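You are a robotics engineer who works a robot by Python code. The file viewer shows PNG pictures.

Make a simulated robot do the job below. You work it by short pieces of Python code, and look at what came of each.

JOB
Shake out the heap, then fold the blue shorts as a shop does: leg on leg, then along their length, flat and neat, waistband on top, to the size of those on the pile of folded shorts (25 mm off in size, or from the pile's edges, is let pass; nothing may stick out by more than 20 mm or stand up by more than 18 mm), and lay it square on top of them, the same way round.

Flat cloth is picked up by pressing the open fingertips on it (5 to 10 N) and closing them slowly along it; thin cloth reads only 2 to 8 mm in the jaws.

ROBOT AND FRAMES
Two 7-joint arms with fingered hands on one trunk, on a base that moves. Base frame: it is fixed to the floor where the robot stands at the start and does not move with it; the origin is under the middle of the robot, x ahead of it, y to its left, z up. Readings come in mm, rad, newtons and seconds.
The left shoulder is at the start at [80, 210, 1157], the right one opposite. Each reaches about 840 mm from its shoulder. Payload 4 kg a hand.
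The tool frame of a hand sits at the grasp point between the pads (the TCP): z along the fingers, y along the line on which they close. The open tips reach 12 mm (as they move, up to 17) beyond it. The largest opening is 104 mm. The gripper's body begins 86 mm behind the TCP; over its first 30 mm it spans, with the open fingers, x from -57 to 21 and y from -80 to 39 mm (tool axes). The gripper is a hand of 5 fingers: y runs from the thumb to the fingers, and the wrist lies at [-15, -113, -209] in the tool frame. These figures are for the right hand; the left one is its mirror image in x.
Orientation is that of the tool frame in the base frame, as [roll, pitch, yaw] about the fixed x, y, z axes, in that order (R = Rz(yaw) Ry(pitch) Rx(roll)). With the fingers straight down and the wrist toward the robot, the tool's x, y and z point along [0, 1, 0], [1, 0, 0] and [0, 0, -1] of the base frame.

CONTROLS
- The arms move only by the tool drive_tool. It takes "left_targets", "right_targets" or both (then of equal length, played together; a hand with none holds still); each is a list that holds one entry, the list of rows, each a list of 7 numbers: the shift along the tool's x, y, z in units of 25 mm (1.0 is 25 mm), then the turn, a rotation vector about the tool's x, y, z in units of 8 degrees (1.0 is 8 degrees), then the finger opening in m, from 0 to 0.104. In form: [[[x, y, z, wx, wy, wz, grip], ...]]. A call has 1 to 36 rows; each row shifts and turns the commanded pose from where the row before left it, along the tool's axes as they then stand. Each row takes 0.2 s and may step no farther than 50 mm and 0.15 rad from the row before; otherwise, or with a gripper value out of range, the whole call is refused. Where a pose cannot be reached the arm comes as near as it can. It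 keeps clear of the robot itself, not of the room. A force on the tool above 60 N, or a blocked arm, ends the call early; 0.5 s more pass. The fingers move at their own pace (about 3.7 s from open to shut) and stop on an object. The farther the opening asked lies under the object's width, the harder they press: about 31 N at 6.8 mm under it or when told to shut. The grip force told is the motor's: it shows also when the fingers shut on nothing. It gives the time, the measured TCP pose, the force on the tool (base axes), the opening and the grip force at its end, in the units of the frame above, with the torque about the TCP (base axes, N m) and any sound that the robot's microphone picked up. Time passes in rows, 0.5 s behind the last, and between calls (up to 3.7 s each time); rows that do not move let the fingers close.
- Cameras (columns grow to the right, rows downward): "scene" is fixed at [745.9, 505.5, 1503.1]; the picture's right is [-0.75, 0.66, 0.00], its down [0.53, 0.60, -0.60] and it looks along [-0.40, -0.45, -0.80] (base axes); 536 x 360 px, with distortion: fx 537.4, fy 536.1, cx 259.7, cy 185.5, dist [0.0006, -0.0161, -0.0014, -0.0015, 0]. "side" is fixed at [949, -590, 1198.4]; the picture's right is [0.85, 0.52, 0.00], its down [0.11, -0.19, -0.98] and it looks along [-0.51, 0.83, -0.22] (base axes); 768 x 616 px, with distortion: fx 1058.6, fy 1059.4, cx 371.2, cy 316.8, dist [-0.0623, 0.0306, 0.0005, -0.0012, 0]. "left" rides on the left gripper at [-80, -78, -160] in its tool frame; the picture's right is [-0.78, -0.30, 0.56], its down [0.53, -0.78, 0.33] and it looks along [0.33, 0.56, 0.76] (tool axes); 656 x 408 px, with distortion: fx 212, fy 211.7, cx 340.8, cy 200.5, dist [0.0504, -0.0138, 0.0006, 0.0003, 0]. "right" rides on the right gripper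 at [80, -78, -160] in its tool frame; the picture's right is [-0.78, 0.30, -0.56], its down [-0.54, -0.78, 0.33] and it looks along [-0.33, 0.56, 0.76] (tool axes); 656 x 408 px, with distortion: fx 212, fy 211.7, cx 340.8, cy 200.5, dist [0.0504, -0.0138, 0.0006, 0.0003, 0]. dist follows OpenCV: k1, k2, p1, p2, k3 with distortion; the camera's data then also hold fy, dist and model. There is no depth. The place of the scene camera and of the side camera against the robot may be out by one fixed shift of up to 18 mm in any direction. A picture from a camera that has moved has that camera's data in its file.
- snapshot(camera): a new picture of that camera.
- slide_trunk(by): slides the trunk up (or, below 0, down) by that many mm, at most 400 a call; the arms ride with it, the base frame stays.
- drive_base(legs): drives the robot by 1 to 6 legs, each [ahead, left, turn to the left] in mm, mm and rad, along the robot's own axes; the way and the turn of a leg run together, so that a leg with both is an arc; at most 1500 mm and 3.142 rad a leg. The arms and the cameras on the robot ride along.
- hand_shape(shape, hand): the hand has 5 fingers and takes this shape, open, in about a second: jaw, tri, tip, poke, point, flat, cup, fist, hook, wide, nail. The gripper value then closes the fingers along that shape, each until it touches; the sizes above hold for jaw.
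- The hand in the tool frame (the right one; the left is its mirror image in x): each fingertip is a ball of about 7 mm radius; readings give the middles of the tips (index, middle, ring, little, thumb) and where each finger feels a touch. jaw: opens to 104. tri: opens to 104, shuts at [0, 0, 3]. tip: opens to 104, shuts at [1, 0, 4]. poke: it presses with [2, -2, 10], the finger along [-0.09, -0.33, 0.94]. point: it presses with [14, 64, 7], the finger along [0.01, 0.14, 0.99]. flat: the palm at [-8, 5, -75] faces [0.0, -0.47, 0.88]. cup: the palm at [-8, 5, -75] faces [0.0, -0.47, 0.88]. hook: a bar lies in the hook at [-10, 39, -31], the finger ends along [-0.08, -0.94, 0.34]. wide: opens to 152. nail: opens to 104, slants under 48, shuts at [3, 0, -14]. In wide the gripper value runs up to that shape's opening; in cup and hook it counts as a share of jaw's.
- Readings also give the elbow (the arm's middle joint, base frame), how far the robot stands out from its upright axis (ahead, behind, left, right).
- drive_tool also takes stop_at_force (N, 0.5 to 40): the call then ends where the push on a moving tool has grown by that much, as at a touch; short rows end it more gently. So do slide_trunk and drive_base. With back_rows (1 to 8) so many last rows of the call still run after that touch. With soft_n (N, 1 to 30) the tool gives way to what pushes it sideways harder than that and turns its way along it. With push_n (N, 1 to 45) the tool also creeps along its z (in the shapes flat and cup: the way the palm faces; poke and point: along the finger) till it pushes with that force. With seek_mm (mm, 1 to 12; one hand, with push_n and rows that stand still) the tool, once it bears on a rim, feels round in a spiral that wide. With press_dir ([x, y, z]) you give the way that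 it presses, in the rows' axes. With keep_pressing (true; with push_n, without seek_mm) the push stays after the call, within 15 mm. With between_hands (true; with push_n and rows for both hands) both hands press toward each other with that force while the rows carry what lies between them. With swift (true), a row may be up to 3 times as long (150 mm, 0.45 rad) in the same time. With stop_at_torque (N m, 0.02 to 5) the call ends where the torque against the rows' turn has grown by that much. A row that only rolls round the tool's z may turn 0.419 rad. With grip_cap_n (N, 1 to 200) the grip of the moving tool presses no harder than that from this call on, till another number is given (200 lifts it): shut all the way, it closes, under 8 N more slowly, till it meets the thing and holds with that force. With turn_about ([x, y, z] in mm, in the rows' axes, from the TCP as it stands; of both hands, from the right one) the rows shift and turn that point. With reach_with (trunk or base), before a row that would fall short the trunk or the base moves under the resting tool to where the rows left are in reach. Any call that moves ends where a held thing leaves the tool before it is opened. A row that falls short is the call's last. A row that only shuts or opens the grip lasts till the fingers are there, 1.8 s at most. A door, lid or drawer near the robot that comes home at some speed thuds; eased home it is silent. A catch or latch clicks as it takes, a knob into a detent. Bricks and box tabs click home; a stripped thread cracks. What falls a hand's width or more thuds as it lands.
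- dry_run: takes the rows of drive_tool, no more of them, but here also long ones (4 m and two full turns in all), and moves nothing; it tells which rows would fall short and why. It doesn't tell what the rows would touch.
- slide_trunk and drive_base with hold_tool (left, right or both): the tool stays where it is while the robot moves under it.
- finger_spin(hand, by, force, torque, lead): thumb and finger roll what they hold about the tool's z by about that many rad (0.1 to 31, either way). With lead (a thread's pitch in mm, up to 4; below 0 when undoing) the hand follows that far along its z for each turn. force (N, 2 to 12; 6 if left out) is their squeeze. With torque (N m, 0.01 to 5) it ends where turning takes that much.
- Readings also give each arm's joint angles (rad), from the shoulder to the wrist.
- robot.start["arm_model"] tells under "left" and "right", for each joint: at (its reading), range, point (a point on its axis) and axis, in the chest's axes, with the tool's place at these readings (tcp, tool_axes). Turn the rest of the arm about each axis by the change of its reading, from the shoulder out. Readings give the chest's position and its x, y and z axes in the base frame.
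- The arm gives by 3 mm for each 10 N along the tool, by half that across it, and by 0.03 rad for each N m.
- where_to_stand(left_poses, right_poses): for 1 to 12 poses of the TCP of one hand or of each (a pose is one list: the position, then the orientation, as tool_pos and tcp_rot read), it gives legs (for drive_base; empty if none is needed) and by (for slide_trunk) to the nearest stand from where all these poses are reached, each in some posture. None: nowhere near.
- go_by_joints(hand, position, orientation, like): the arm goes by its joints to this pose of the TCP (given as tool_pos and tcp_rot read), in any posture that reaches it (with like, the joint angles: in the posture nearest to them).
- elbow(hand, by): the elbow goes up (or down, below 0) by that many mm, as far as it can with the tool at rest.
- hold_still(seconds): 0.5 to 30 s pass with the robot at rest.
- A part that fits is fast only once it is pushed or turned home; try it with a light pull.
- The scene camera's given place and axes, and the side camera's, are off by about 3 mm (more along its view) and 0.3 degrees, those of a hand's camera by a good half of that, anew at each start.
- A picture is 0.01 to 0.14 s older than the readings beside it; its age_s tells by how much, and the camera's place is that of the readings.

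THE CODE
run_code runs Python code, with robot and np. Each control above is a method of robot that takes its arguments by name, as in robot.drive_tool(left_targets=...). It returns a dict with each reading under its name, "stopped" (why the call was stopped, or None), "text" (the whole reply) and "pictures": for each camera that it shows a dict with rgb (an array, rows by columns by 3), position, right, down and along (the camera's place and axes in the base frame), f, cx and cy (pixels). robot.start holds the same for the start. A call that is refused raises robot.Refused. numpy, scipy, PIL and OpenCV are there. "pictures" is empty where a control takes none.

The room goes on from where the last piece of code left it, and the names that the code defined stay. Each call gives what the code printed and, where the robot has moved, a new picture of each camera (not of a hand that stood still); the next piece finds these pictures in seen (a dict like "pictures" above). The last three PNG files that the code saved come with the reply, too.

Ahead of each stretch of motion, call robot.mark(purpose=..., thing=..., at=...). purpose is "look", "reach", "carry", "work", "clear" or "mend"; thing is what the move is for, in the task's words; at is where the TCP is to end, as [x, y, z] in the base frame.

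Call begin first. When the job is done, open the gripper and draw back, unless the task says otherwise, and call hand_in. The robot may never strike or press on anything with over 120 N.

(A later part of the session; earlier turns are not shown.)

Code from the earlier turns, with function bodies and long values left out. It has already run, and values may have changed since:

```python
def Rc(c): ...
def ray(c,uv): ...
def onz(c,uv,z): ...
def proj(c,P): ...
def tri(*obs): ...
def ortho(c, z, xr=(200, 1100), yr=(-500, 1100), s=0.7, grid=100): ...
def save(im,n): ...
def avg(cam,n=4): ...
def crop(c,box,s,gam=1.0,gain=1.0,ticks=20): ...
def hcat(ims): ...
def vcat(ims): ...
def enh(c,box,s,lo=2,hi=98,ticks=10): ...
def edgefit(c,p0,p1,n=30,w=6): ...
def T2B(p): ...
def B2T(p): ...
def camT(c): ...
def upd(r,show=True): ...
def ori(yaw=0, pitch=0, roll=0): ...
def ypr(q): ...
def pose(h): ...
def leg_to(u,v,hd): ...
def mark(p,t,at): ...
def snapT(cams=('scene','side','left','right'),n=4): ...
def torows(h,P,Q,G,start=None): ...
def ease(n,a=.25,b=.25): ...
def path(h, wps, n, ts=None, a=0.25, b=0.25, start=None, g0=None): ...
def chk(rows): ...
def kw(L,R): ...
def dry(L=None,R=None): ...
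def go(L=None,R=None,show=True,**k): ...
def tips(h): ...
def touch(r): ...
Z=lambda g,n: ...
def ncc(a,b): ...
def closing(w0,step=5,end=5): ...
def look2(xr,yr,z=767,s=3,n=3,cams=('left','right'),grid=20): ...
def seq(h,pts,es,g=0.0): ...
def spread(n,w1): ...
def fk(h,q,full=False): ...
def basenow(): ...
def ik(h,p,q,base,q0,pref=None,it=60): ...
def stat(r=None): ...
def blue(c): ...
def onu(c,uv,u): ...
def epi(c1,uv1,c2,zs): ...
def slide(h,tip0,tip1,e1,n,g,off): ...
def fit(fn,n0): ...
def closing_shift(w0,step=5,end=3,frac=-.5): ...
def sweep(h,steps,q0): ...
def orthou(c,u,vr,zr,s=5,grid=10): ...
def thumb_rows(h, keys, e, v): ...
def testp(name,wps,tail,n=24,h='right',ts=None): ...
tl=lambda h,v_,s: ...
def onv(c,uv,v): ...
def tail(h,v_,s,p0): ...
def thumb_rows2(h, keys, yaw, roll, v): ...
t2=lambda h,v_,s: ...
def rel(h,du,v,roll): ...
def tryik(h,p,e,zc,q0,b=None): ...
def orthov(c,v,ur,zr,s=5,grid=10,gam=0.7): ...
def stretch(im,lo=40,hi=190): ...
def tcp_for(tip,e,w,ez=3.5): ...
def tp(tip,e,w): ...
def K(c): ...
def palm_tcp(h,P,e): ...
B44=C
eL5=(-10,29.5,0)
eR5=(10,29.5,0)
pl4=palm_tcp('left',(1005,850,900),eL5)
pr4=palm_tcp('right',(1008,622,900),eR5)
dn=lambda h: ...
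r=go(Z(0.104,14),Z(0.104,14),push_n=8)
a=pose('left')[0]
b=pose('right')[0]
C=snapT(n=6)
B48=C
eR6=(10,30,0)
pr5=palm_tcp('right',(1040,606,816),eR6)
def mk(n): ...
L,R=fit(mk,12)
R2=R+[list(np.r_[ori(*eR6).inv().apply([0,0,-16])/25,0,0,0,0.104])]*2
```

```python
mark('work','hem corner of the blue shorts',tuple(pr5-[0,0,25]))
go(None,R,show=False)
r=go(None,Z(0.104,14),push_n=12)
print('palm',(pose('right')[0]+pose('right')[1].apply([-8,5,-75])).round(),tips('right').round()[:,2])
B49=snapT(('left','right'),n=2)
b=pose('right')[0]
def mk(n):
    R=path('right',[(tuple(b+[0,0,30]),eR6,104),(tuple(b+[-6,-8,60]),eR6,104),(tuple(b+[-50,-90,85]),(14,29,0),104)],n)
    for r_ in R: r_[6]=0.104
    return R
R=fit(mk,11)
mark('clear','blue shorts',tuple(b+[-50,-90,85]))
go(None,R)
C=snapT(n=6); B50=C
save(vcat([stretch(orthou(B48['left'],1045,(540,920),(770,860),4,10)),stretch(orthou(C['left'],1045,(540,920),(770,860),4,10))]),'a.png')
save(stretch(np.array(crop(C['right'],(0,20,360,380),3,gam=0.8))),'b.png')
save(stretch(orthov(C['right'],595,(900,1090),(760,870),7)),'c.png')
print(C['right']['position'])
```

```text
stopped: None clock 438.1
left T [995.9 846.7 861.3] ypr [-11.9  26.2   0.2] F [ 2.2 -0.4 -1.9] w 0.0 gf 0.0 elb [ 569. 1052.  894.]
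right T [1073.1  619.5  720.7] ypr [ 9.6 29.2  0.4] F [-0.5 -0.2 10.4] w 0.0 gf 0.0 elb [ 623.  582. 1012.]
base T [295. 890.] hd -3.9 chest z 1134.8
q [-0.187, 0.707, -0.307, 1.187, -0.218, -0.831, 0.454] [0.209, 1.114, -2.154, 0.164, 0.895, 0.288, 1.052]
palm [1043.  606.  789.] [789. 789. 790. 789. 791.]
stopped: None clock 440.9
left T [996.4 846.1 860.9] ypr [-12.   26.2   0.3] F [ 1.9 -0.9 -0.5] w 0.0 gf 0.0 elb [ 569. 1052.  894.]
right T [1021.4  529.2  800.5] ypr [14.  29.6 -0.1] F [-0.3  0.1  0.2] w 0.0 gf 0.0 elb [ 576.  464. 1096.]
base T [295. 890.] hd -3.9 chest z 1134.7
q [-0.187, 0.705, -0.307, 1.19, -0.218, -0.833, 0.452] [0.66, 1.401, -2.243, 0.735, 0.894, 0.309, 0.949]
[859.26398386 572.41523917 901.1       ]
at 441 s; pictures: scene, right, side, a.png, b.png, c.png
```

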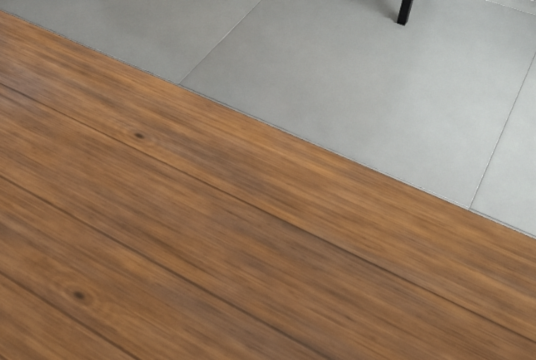

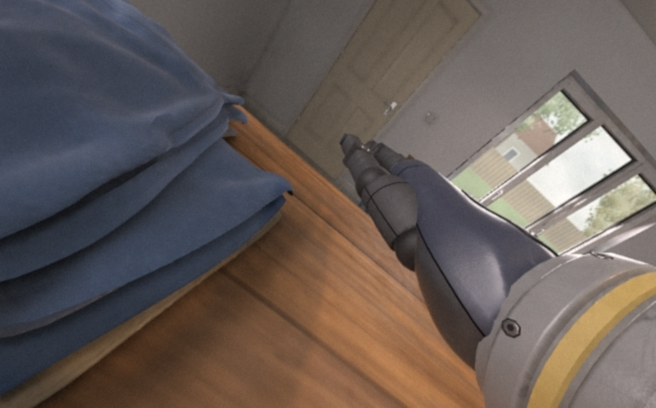

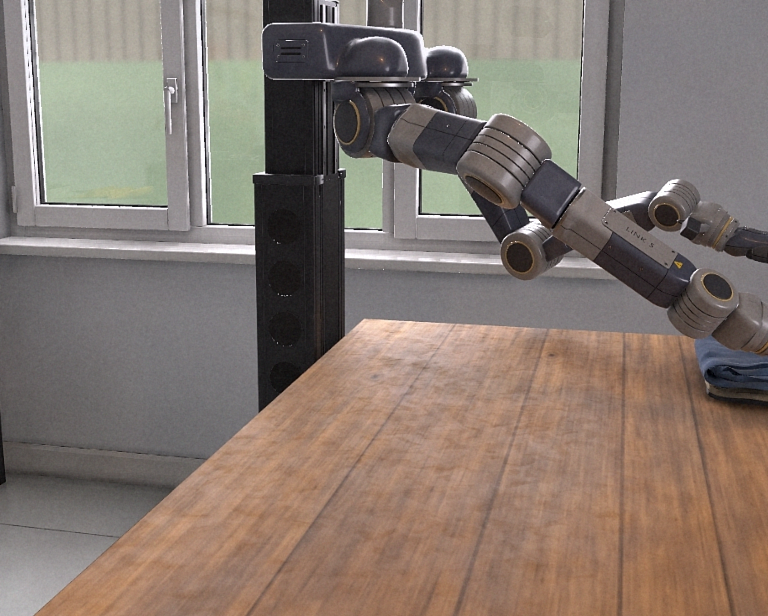

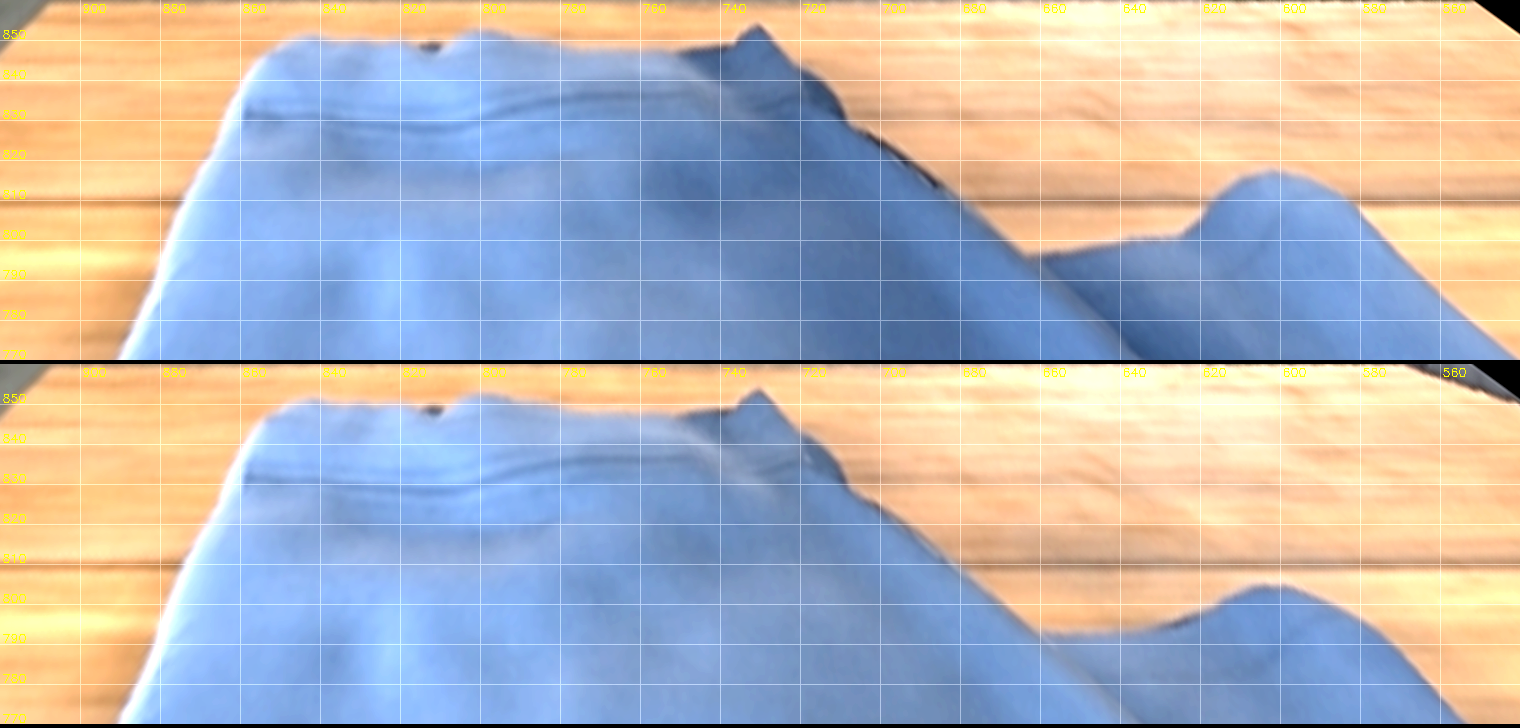

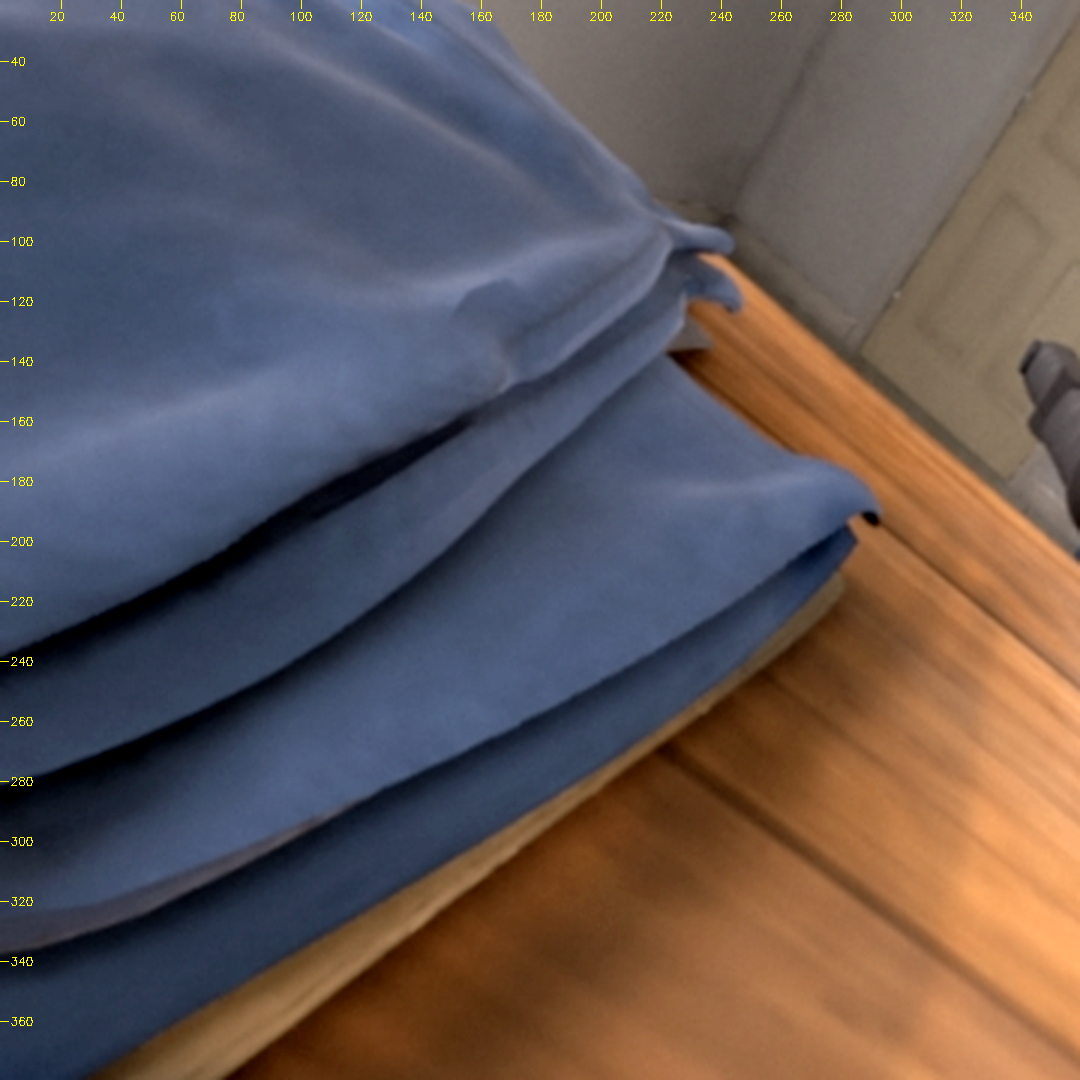

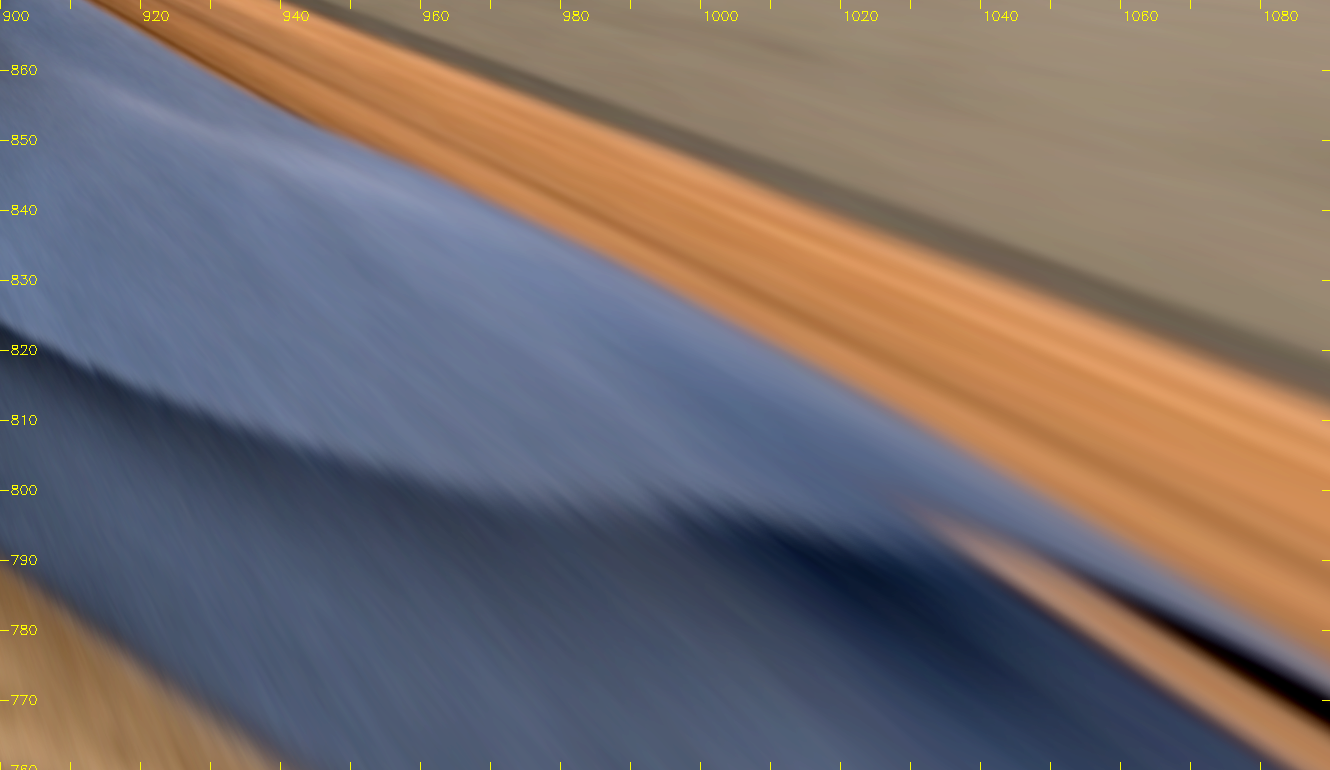

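```python
mark('clear','blue shorts',(770,600,950))
r=robot.slide_trunk(by=110); upd(r)
B51=snapT(('left','right'),n=4)
def mk(n):
    L=path('left',[((790,860,960),(-10,16,0),104)],n)
    R=path('right',[((790,600,960),(12,16,0),104)],n)
    for r_ in L+R: r_[6]=0.104
    return L,R
L,R=fit(mk,11); dry(L,R)
go(L,R)
C=snapT(n=8); B52=C
save(hcat([ortho(C['left'],810,(800,1160),(540,920),2.5,20),ortho(C['right'],810,(800,1160),(540,920),2.5,20)]),'a.png')
save(hcat([ortho(B51['left'],810,(800,1160),(540,920),2.5,20),ortho(B51['right'],800,(800,1160),(540,920),2.5,20)]),'b.png')
save(hcat([crop(B44['side'],(680,300,768,410),8,gam=0.8),crop(C['side'],(680,300,768,410),8,gam=0.8)]),'c.png')
```

```text
stopped: None clock 442.8
left T [997.  845.4 970.3] ypr [-12.   26.1   0.3] F [ 1.2 -0.8  0.3] w 0.0 gf 0.0 elb [ 569. 1053. 1005.]
right T [1021.8  529.6  908.9] ypr [14.  29.6 -0.1] F [-1.2 -0.1 -0.8] w 0.0 gf 0.0 elb [ 577.  464. 1207.]
base T [295. 890.] hd -3.9 chest z 1245.4
q [-0.187, 0.705, -0.311, 1.189, -0.22, -0.831, 0.456] [0.656, 1.4, -2.251, 0.731, 0.911, 0.312, 0.939]
steps [(np.float64(25.2), np.float64(0.022)), (np.float64(30.0), np.float64(0.029))]
every row is in reach
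left fingertips at the last pose, as now bent (base frame): [[568.0, 1064.0, 1011.0], [577.0, 1088.0, 1009.0], [563.0, 1109.0, 1011.0], [536.0, 1127.0, 1017.0], [529.0, 1030.0, 1023.0]]
right fingertips at the last pose, as now bent (base frame): [[631.0, 870.0, 1011.0], [653.0, 856.0, 1009.0], [655.0, 833.0, 1011.0], [646.0, 801.0, 1017.0], [579.0, 872.0, 1022.0]]
stopped: None clock 445.4
left T [789.3 860.5 961.5] ypr [-9.8 15.8 -0. ] F [ 1.9 -0.8 -0.3] w 0.0 gf 0.1 elb [ 457. 1076.  952.]
right T [789.1 599.6 961.4] ypr [12.4 16.  -0.3] F [ 0.2 -0.6  0.5] w 0.0 gf 0.1 elb [ 390.  378. 1197.]
base T [295. 890.] hd -3.9 chest z 1245.8
q [-0.288, 0.281, -0.372, 1.888, -0.367, -1.349, 0.515] [1.351, 1.386, -1.899, 1.923, 0.675, -0.518, 0.75]
at 445 s; pictures: scene, right, left, side, a.png, b.png, c.png
```

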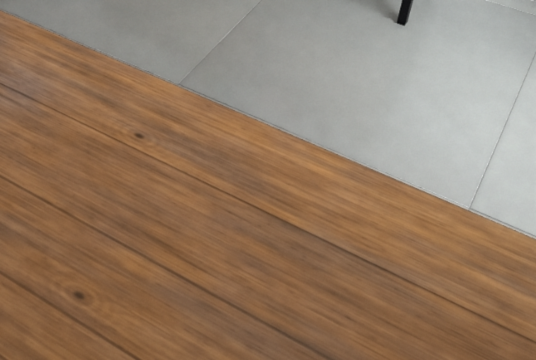

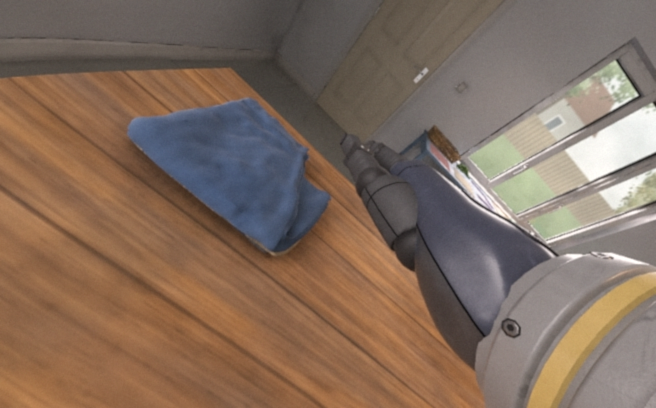

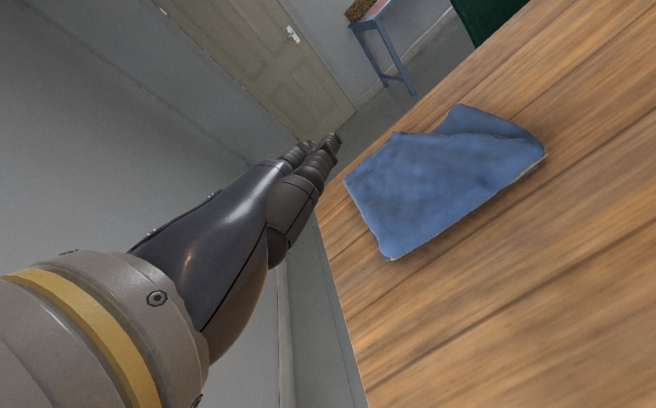

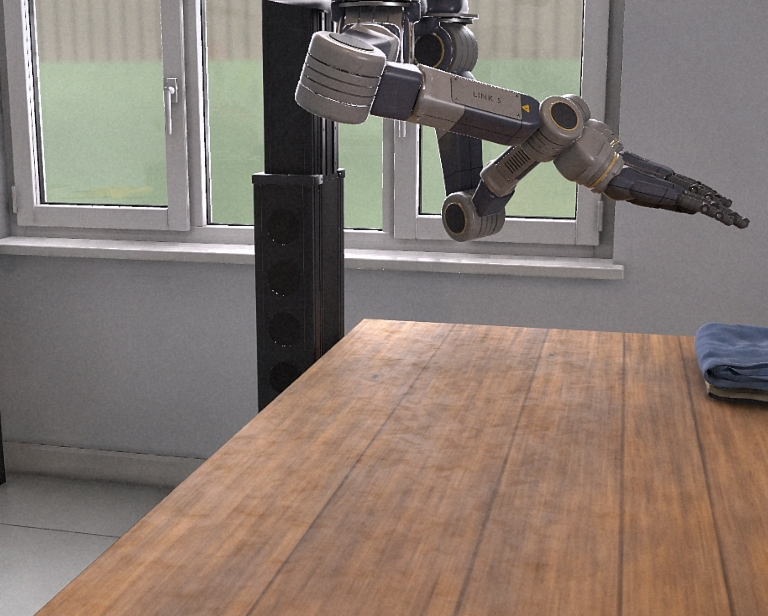

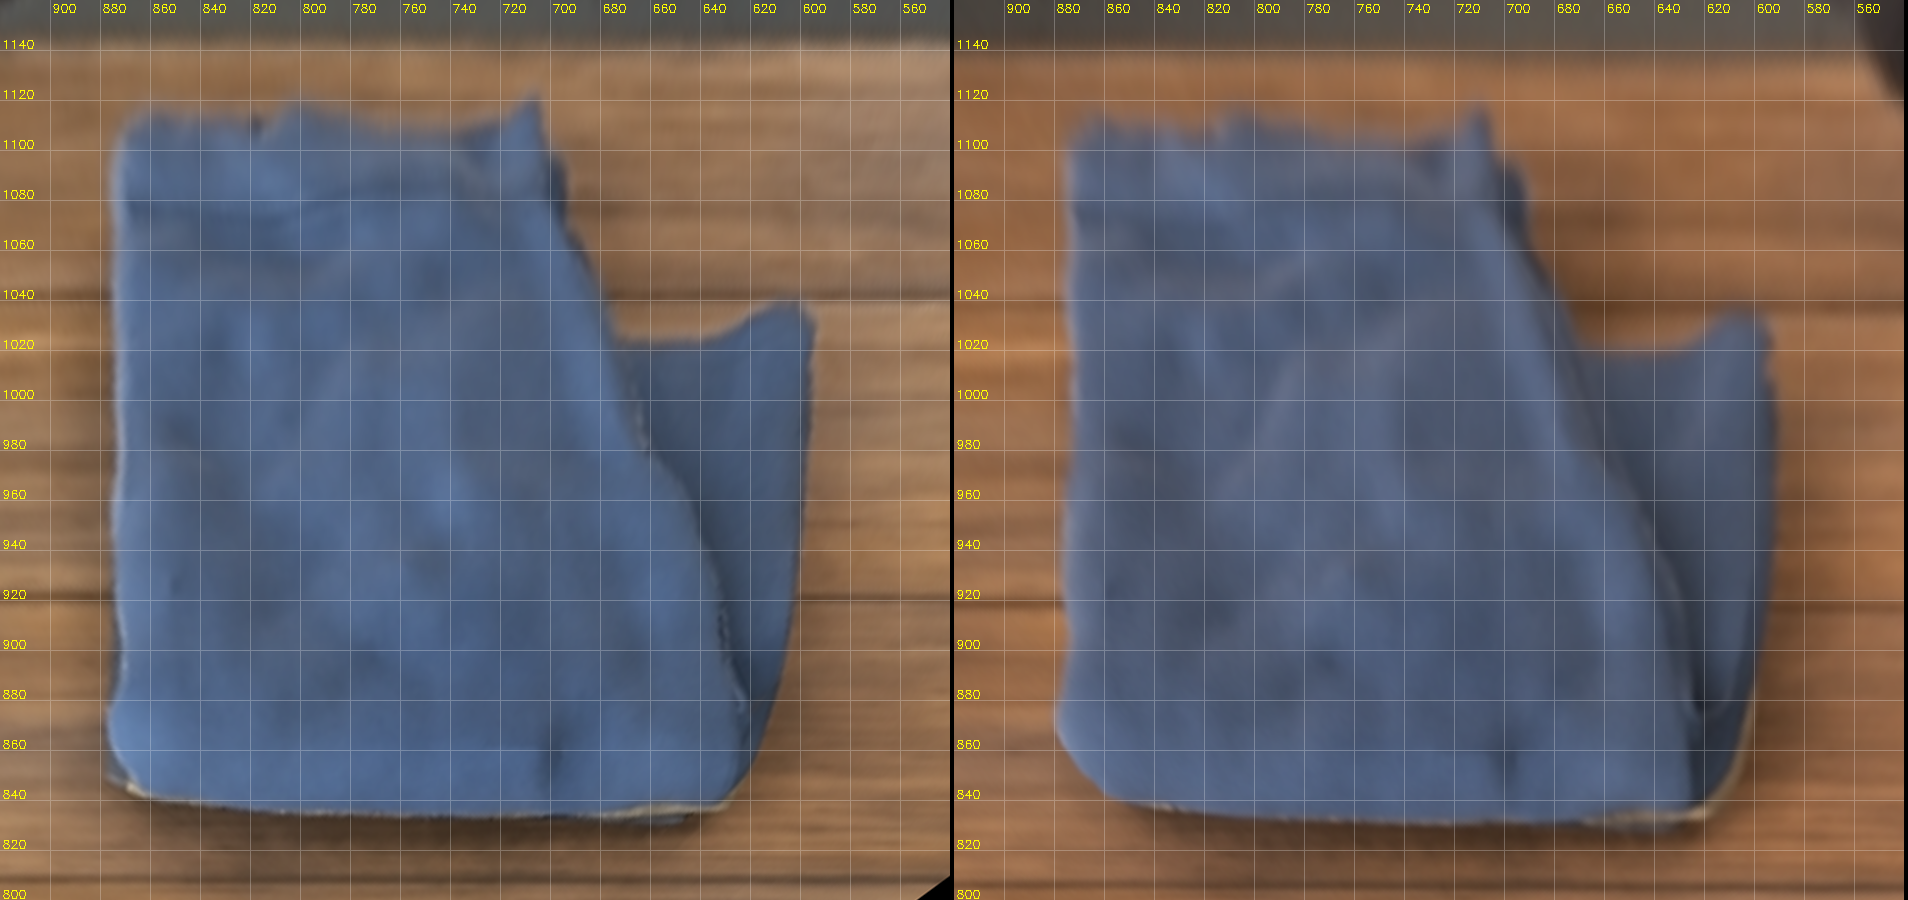

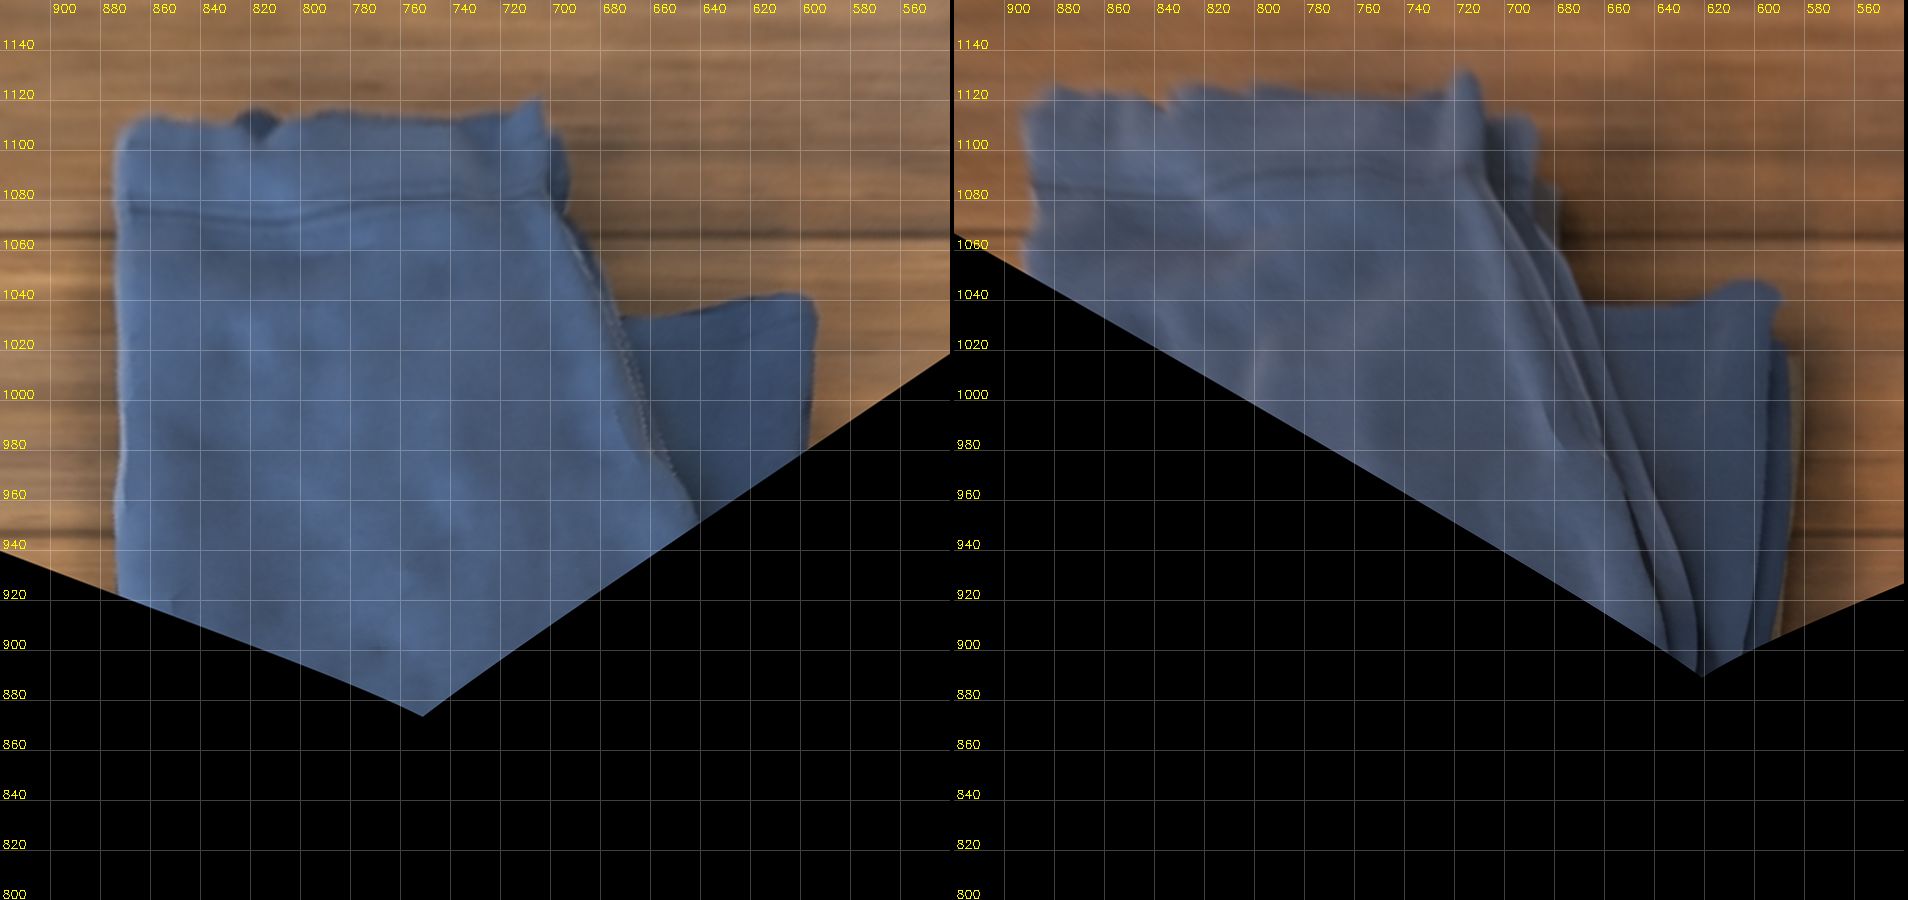

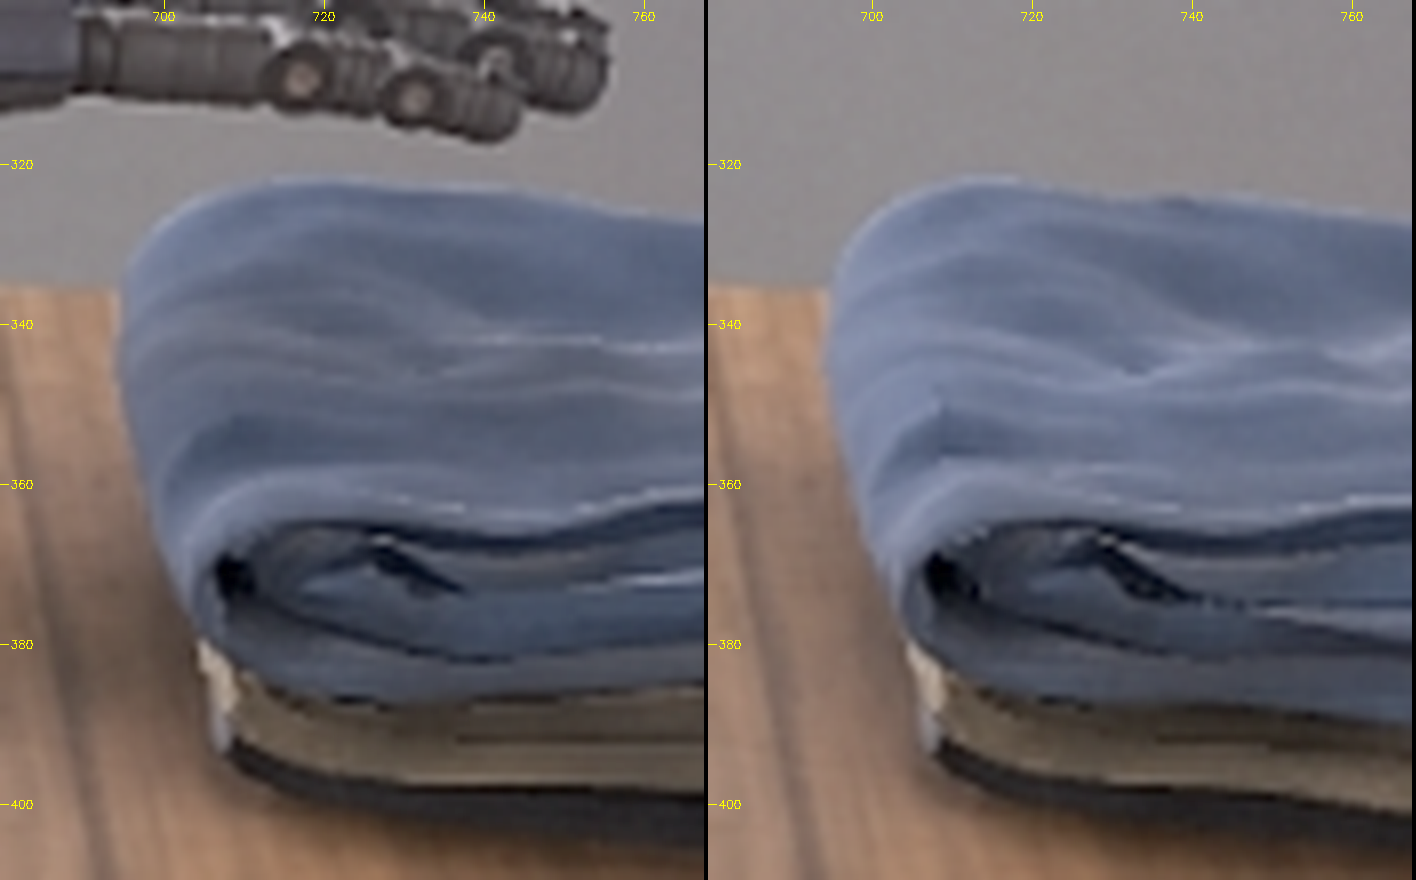

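```python
mark('clear','blue shorts',tuple(pose('right')[0]))
r=robot.hand_shape(shape='jaw',hand='left')
r=robot.hand_shape(shape='jaw',hand='right'); upd(r)
print(tips('left').round(),tips('right').round())
```

```text
stopped: None clock 447.3
left T [789.2 860.5 962.2] ypr [-9.8 15.8 -0. ] F [ 1.  -2.3 -0.3] w 95.9 gf 0.1 elb [ 457. 1076.  953.]
right T [789.1 599.7 961.5] ypr [12.4 16.  -0.3] F [ 0.2 -0.7  0.5] w 99.5 gf 0.0 elb [ 391.  378. 1197.]
base T [295. 890.] hd -3.9 chest z 1245.8
q [-0.288, 0.281, -0.372, 1.89, -0.367, -1.353, 0.513] [1.351, 1.388, -1.899, 1.922, 0.677, -0.518, 0.749]
[[845. 844. 976.]
 [848. 862. 974.]
 [850. 878. 977.]
 [845. 895. 996.]
 [733. 870. 945.]] [[ 845.  617.  978.]
 [ 850.  601.  975.]
 [ 854.  586.  982.]
 [ 850.  567. 1000.]
 [ 739.  596.  943.]]
at 447 s; pictures: scene, right, left, side
```

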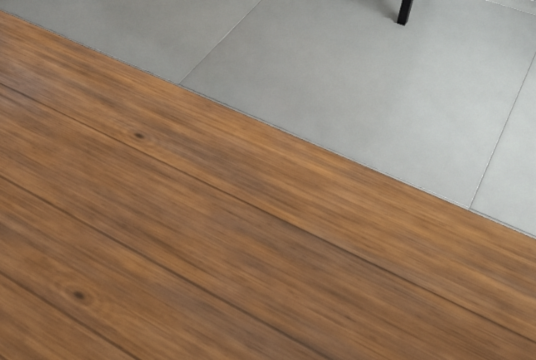

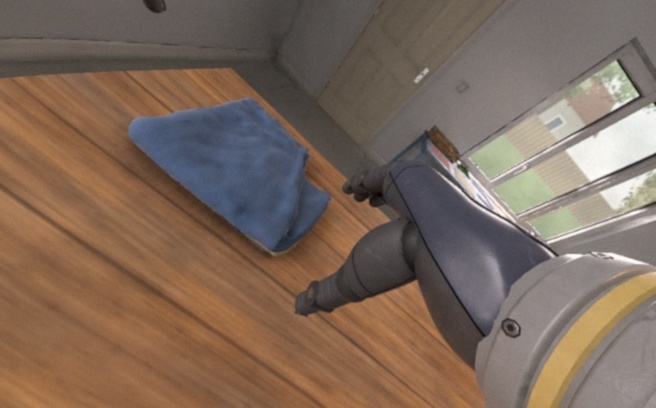

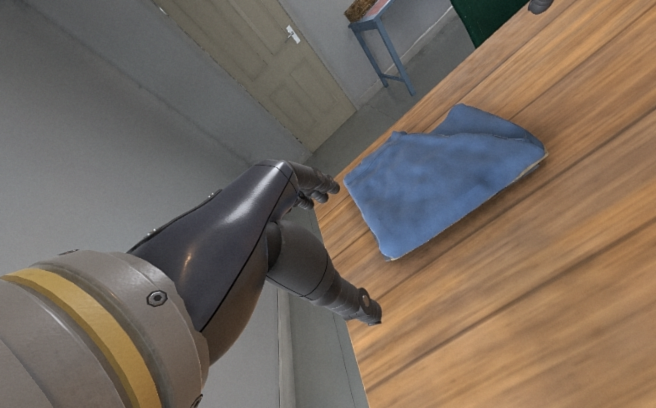

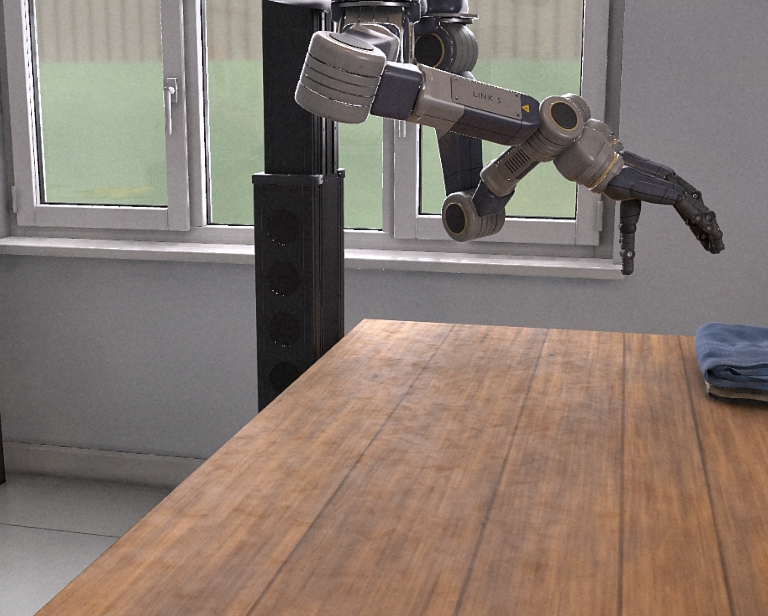

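Request:
hand_in()

```text
Handed in.
```

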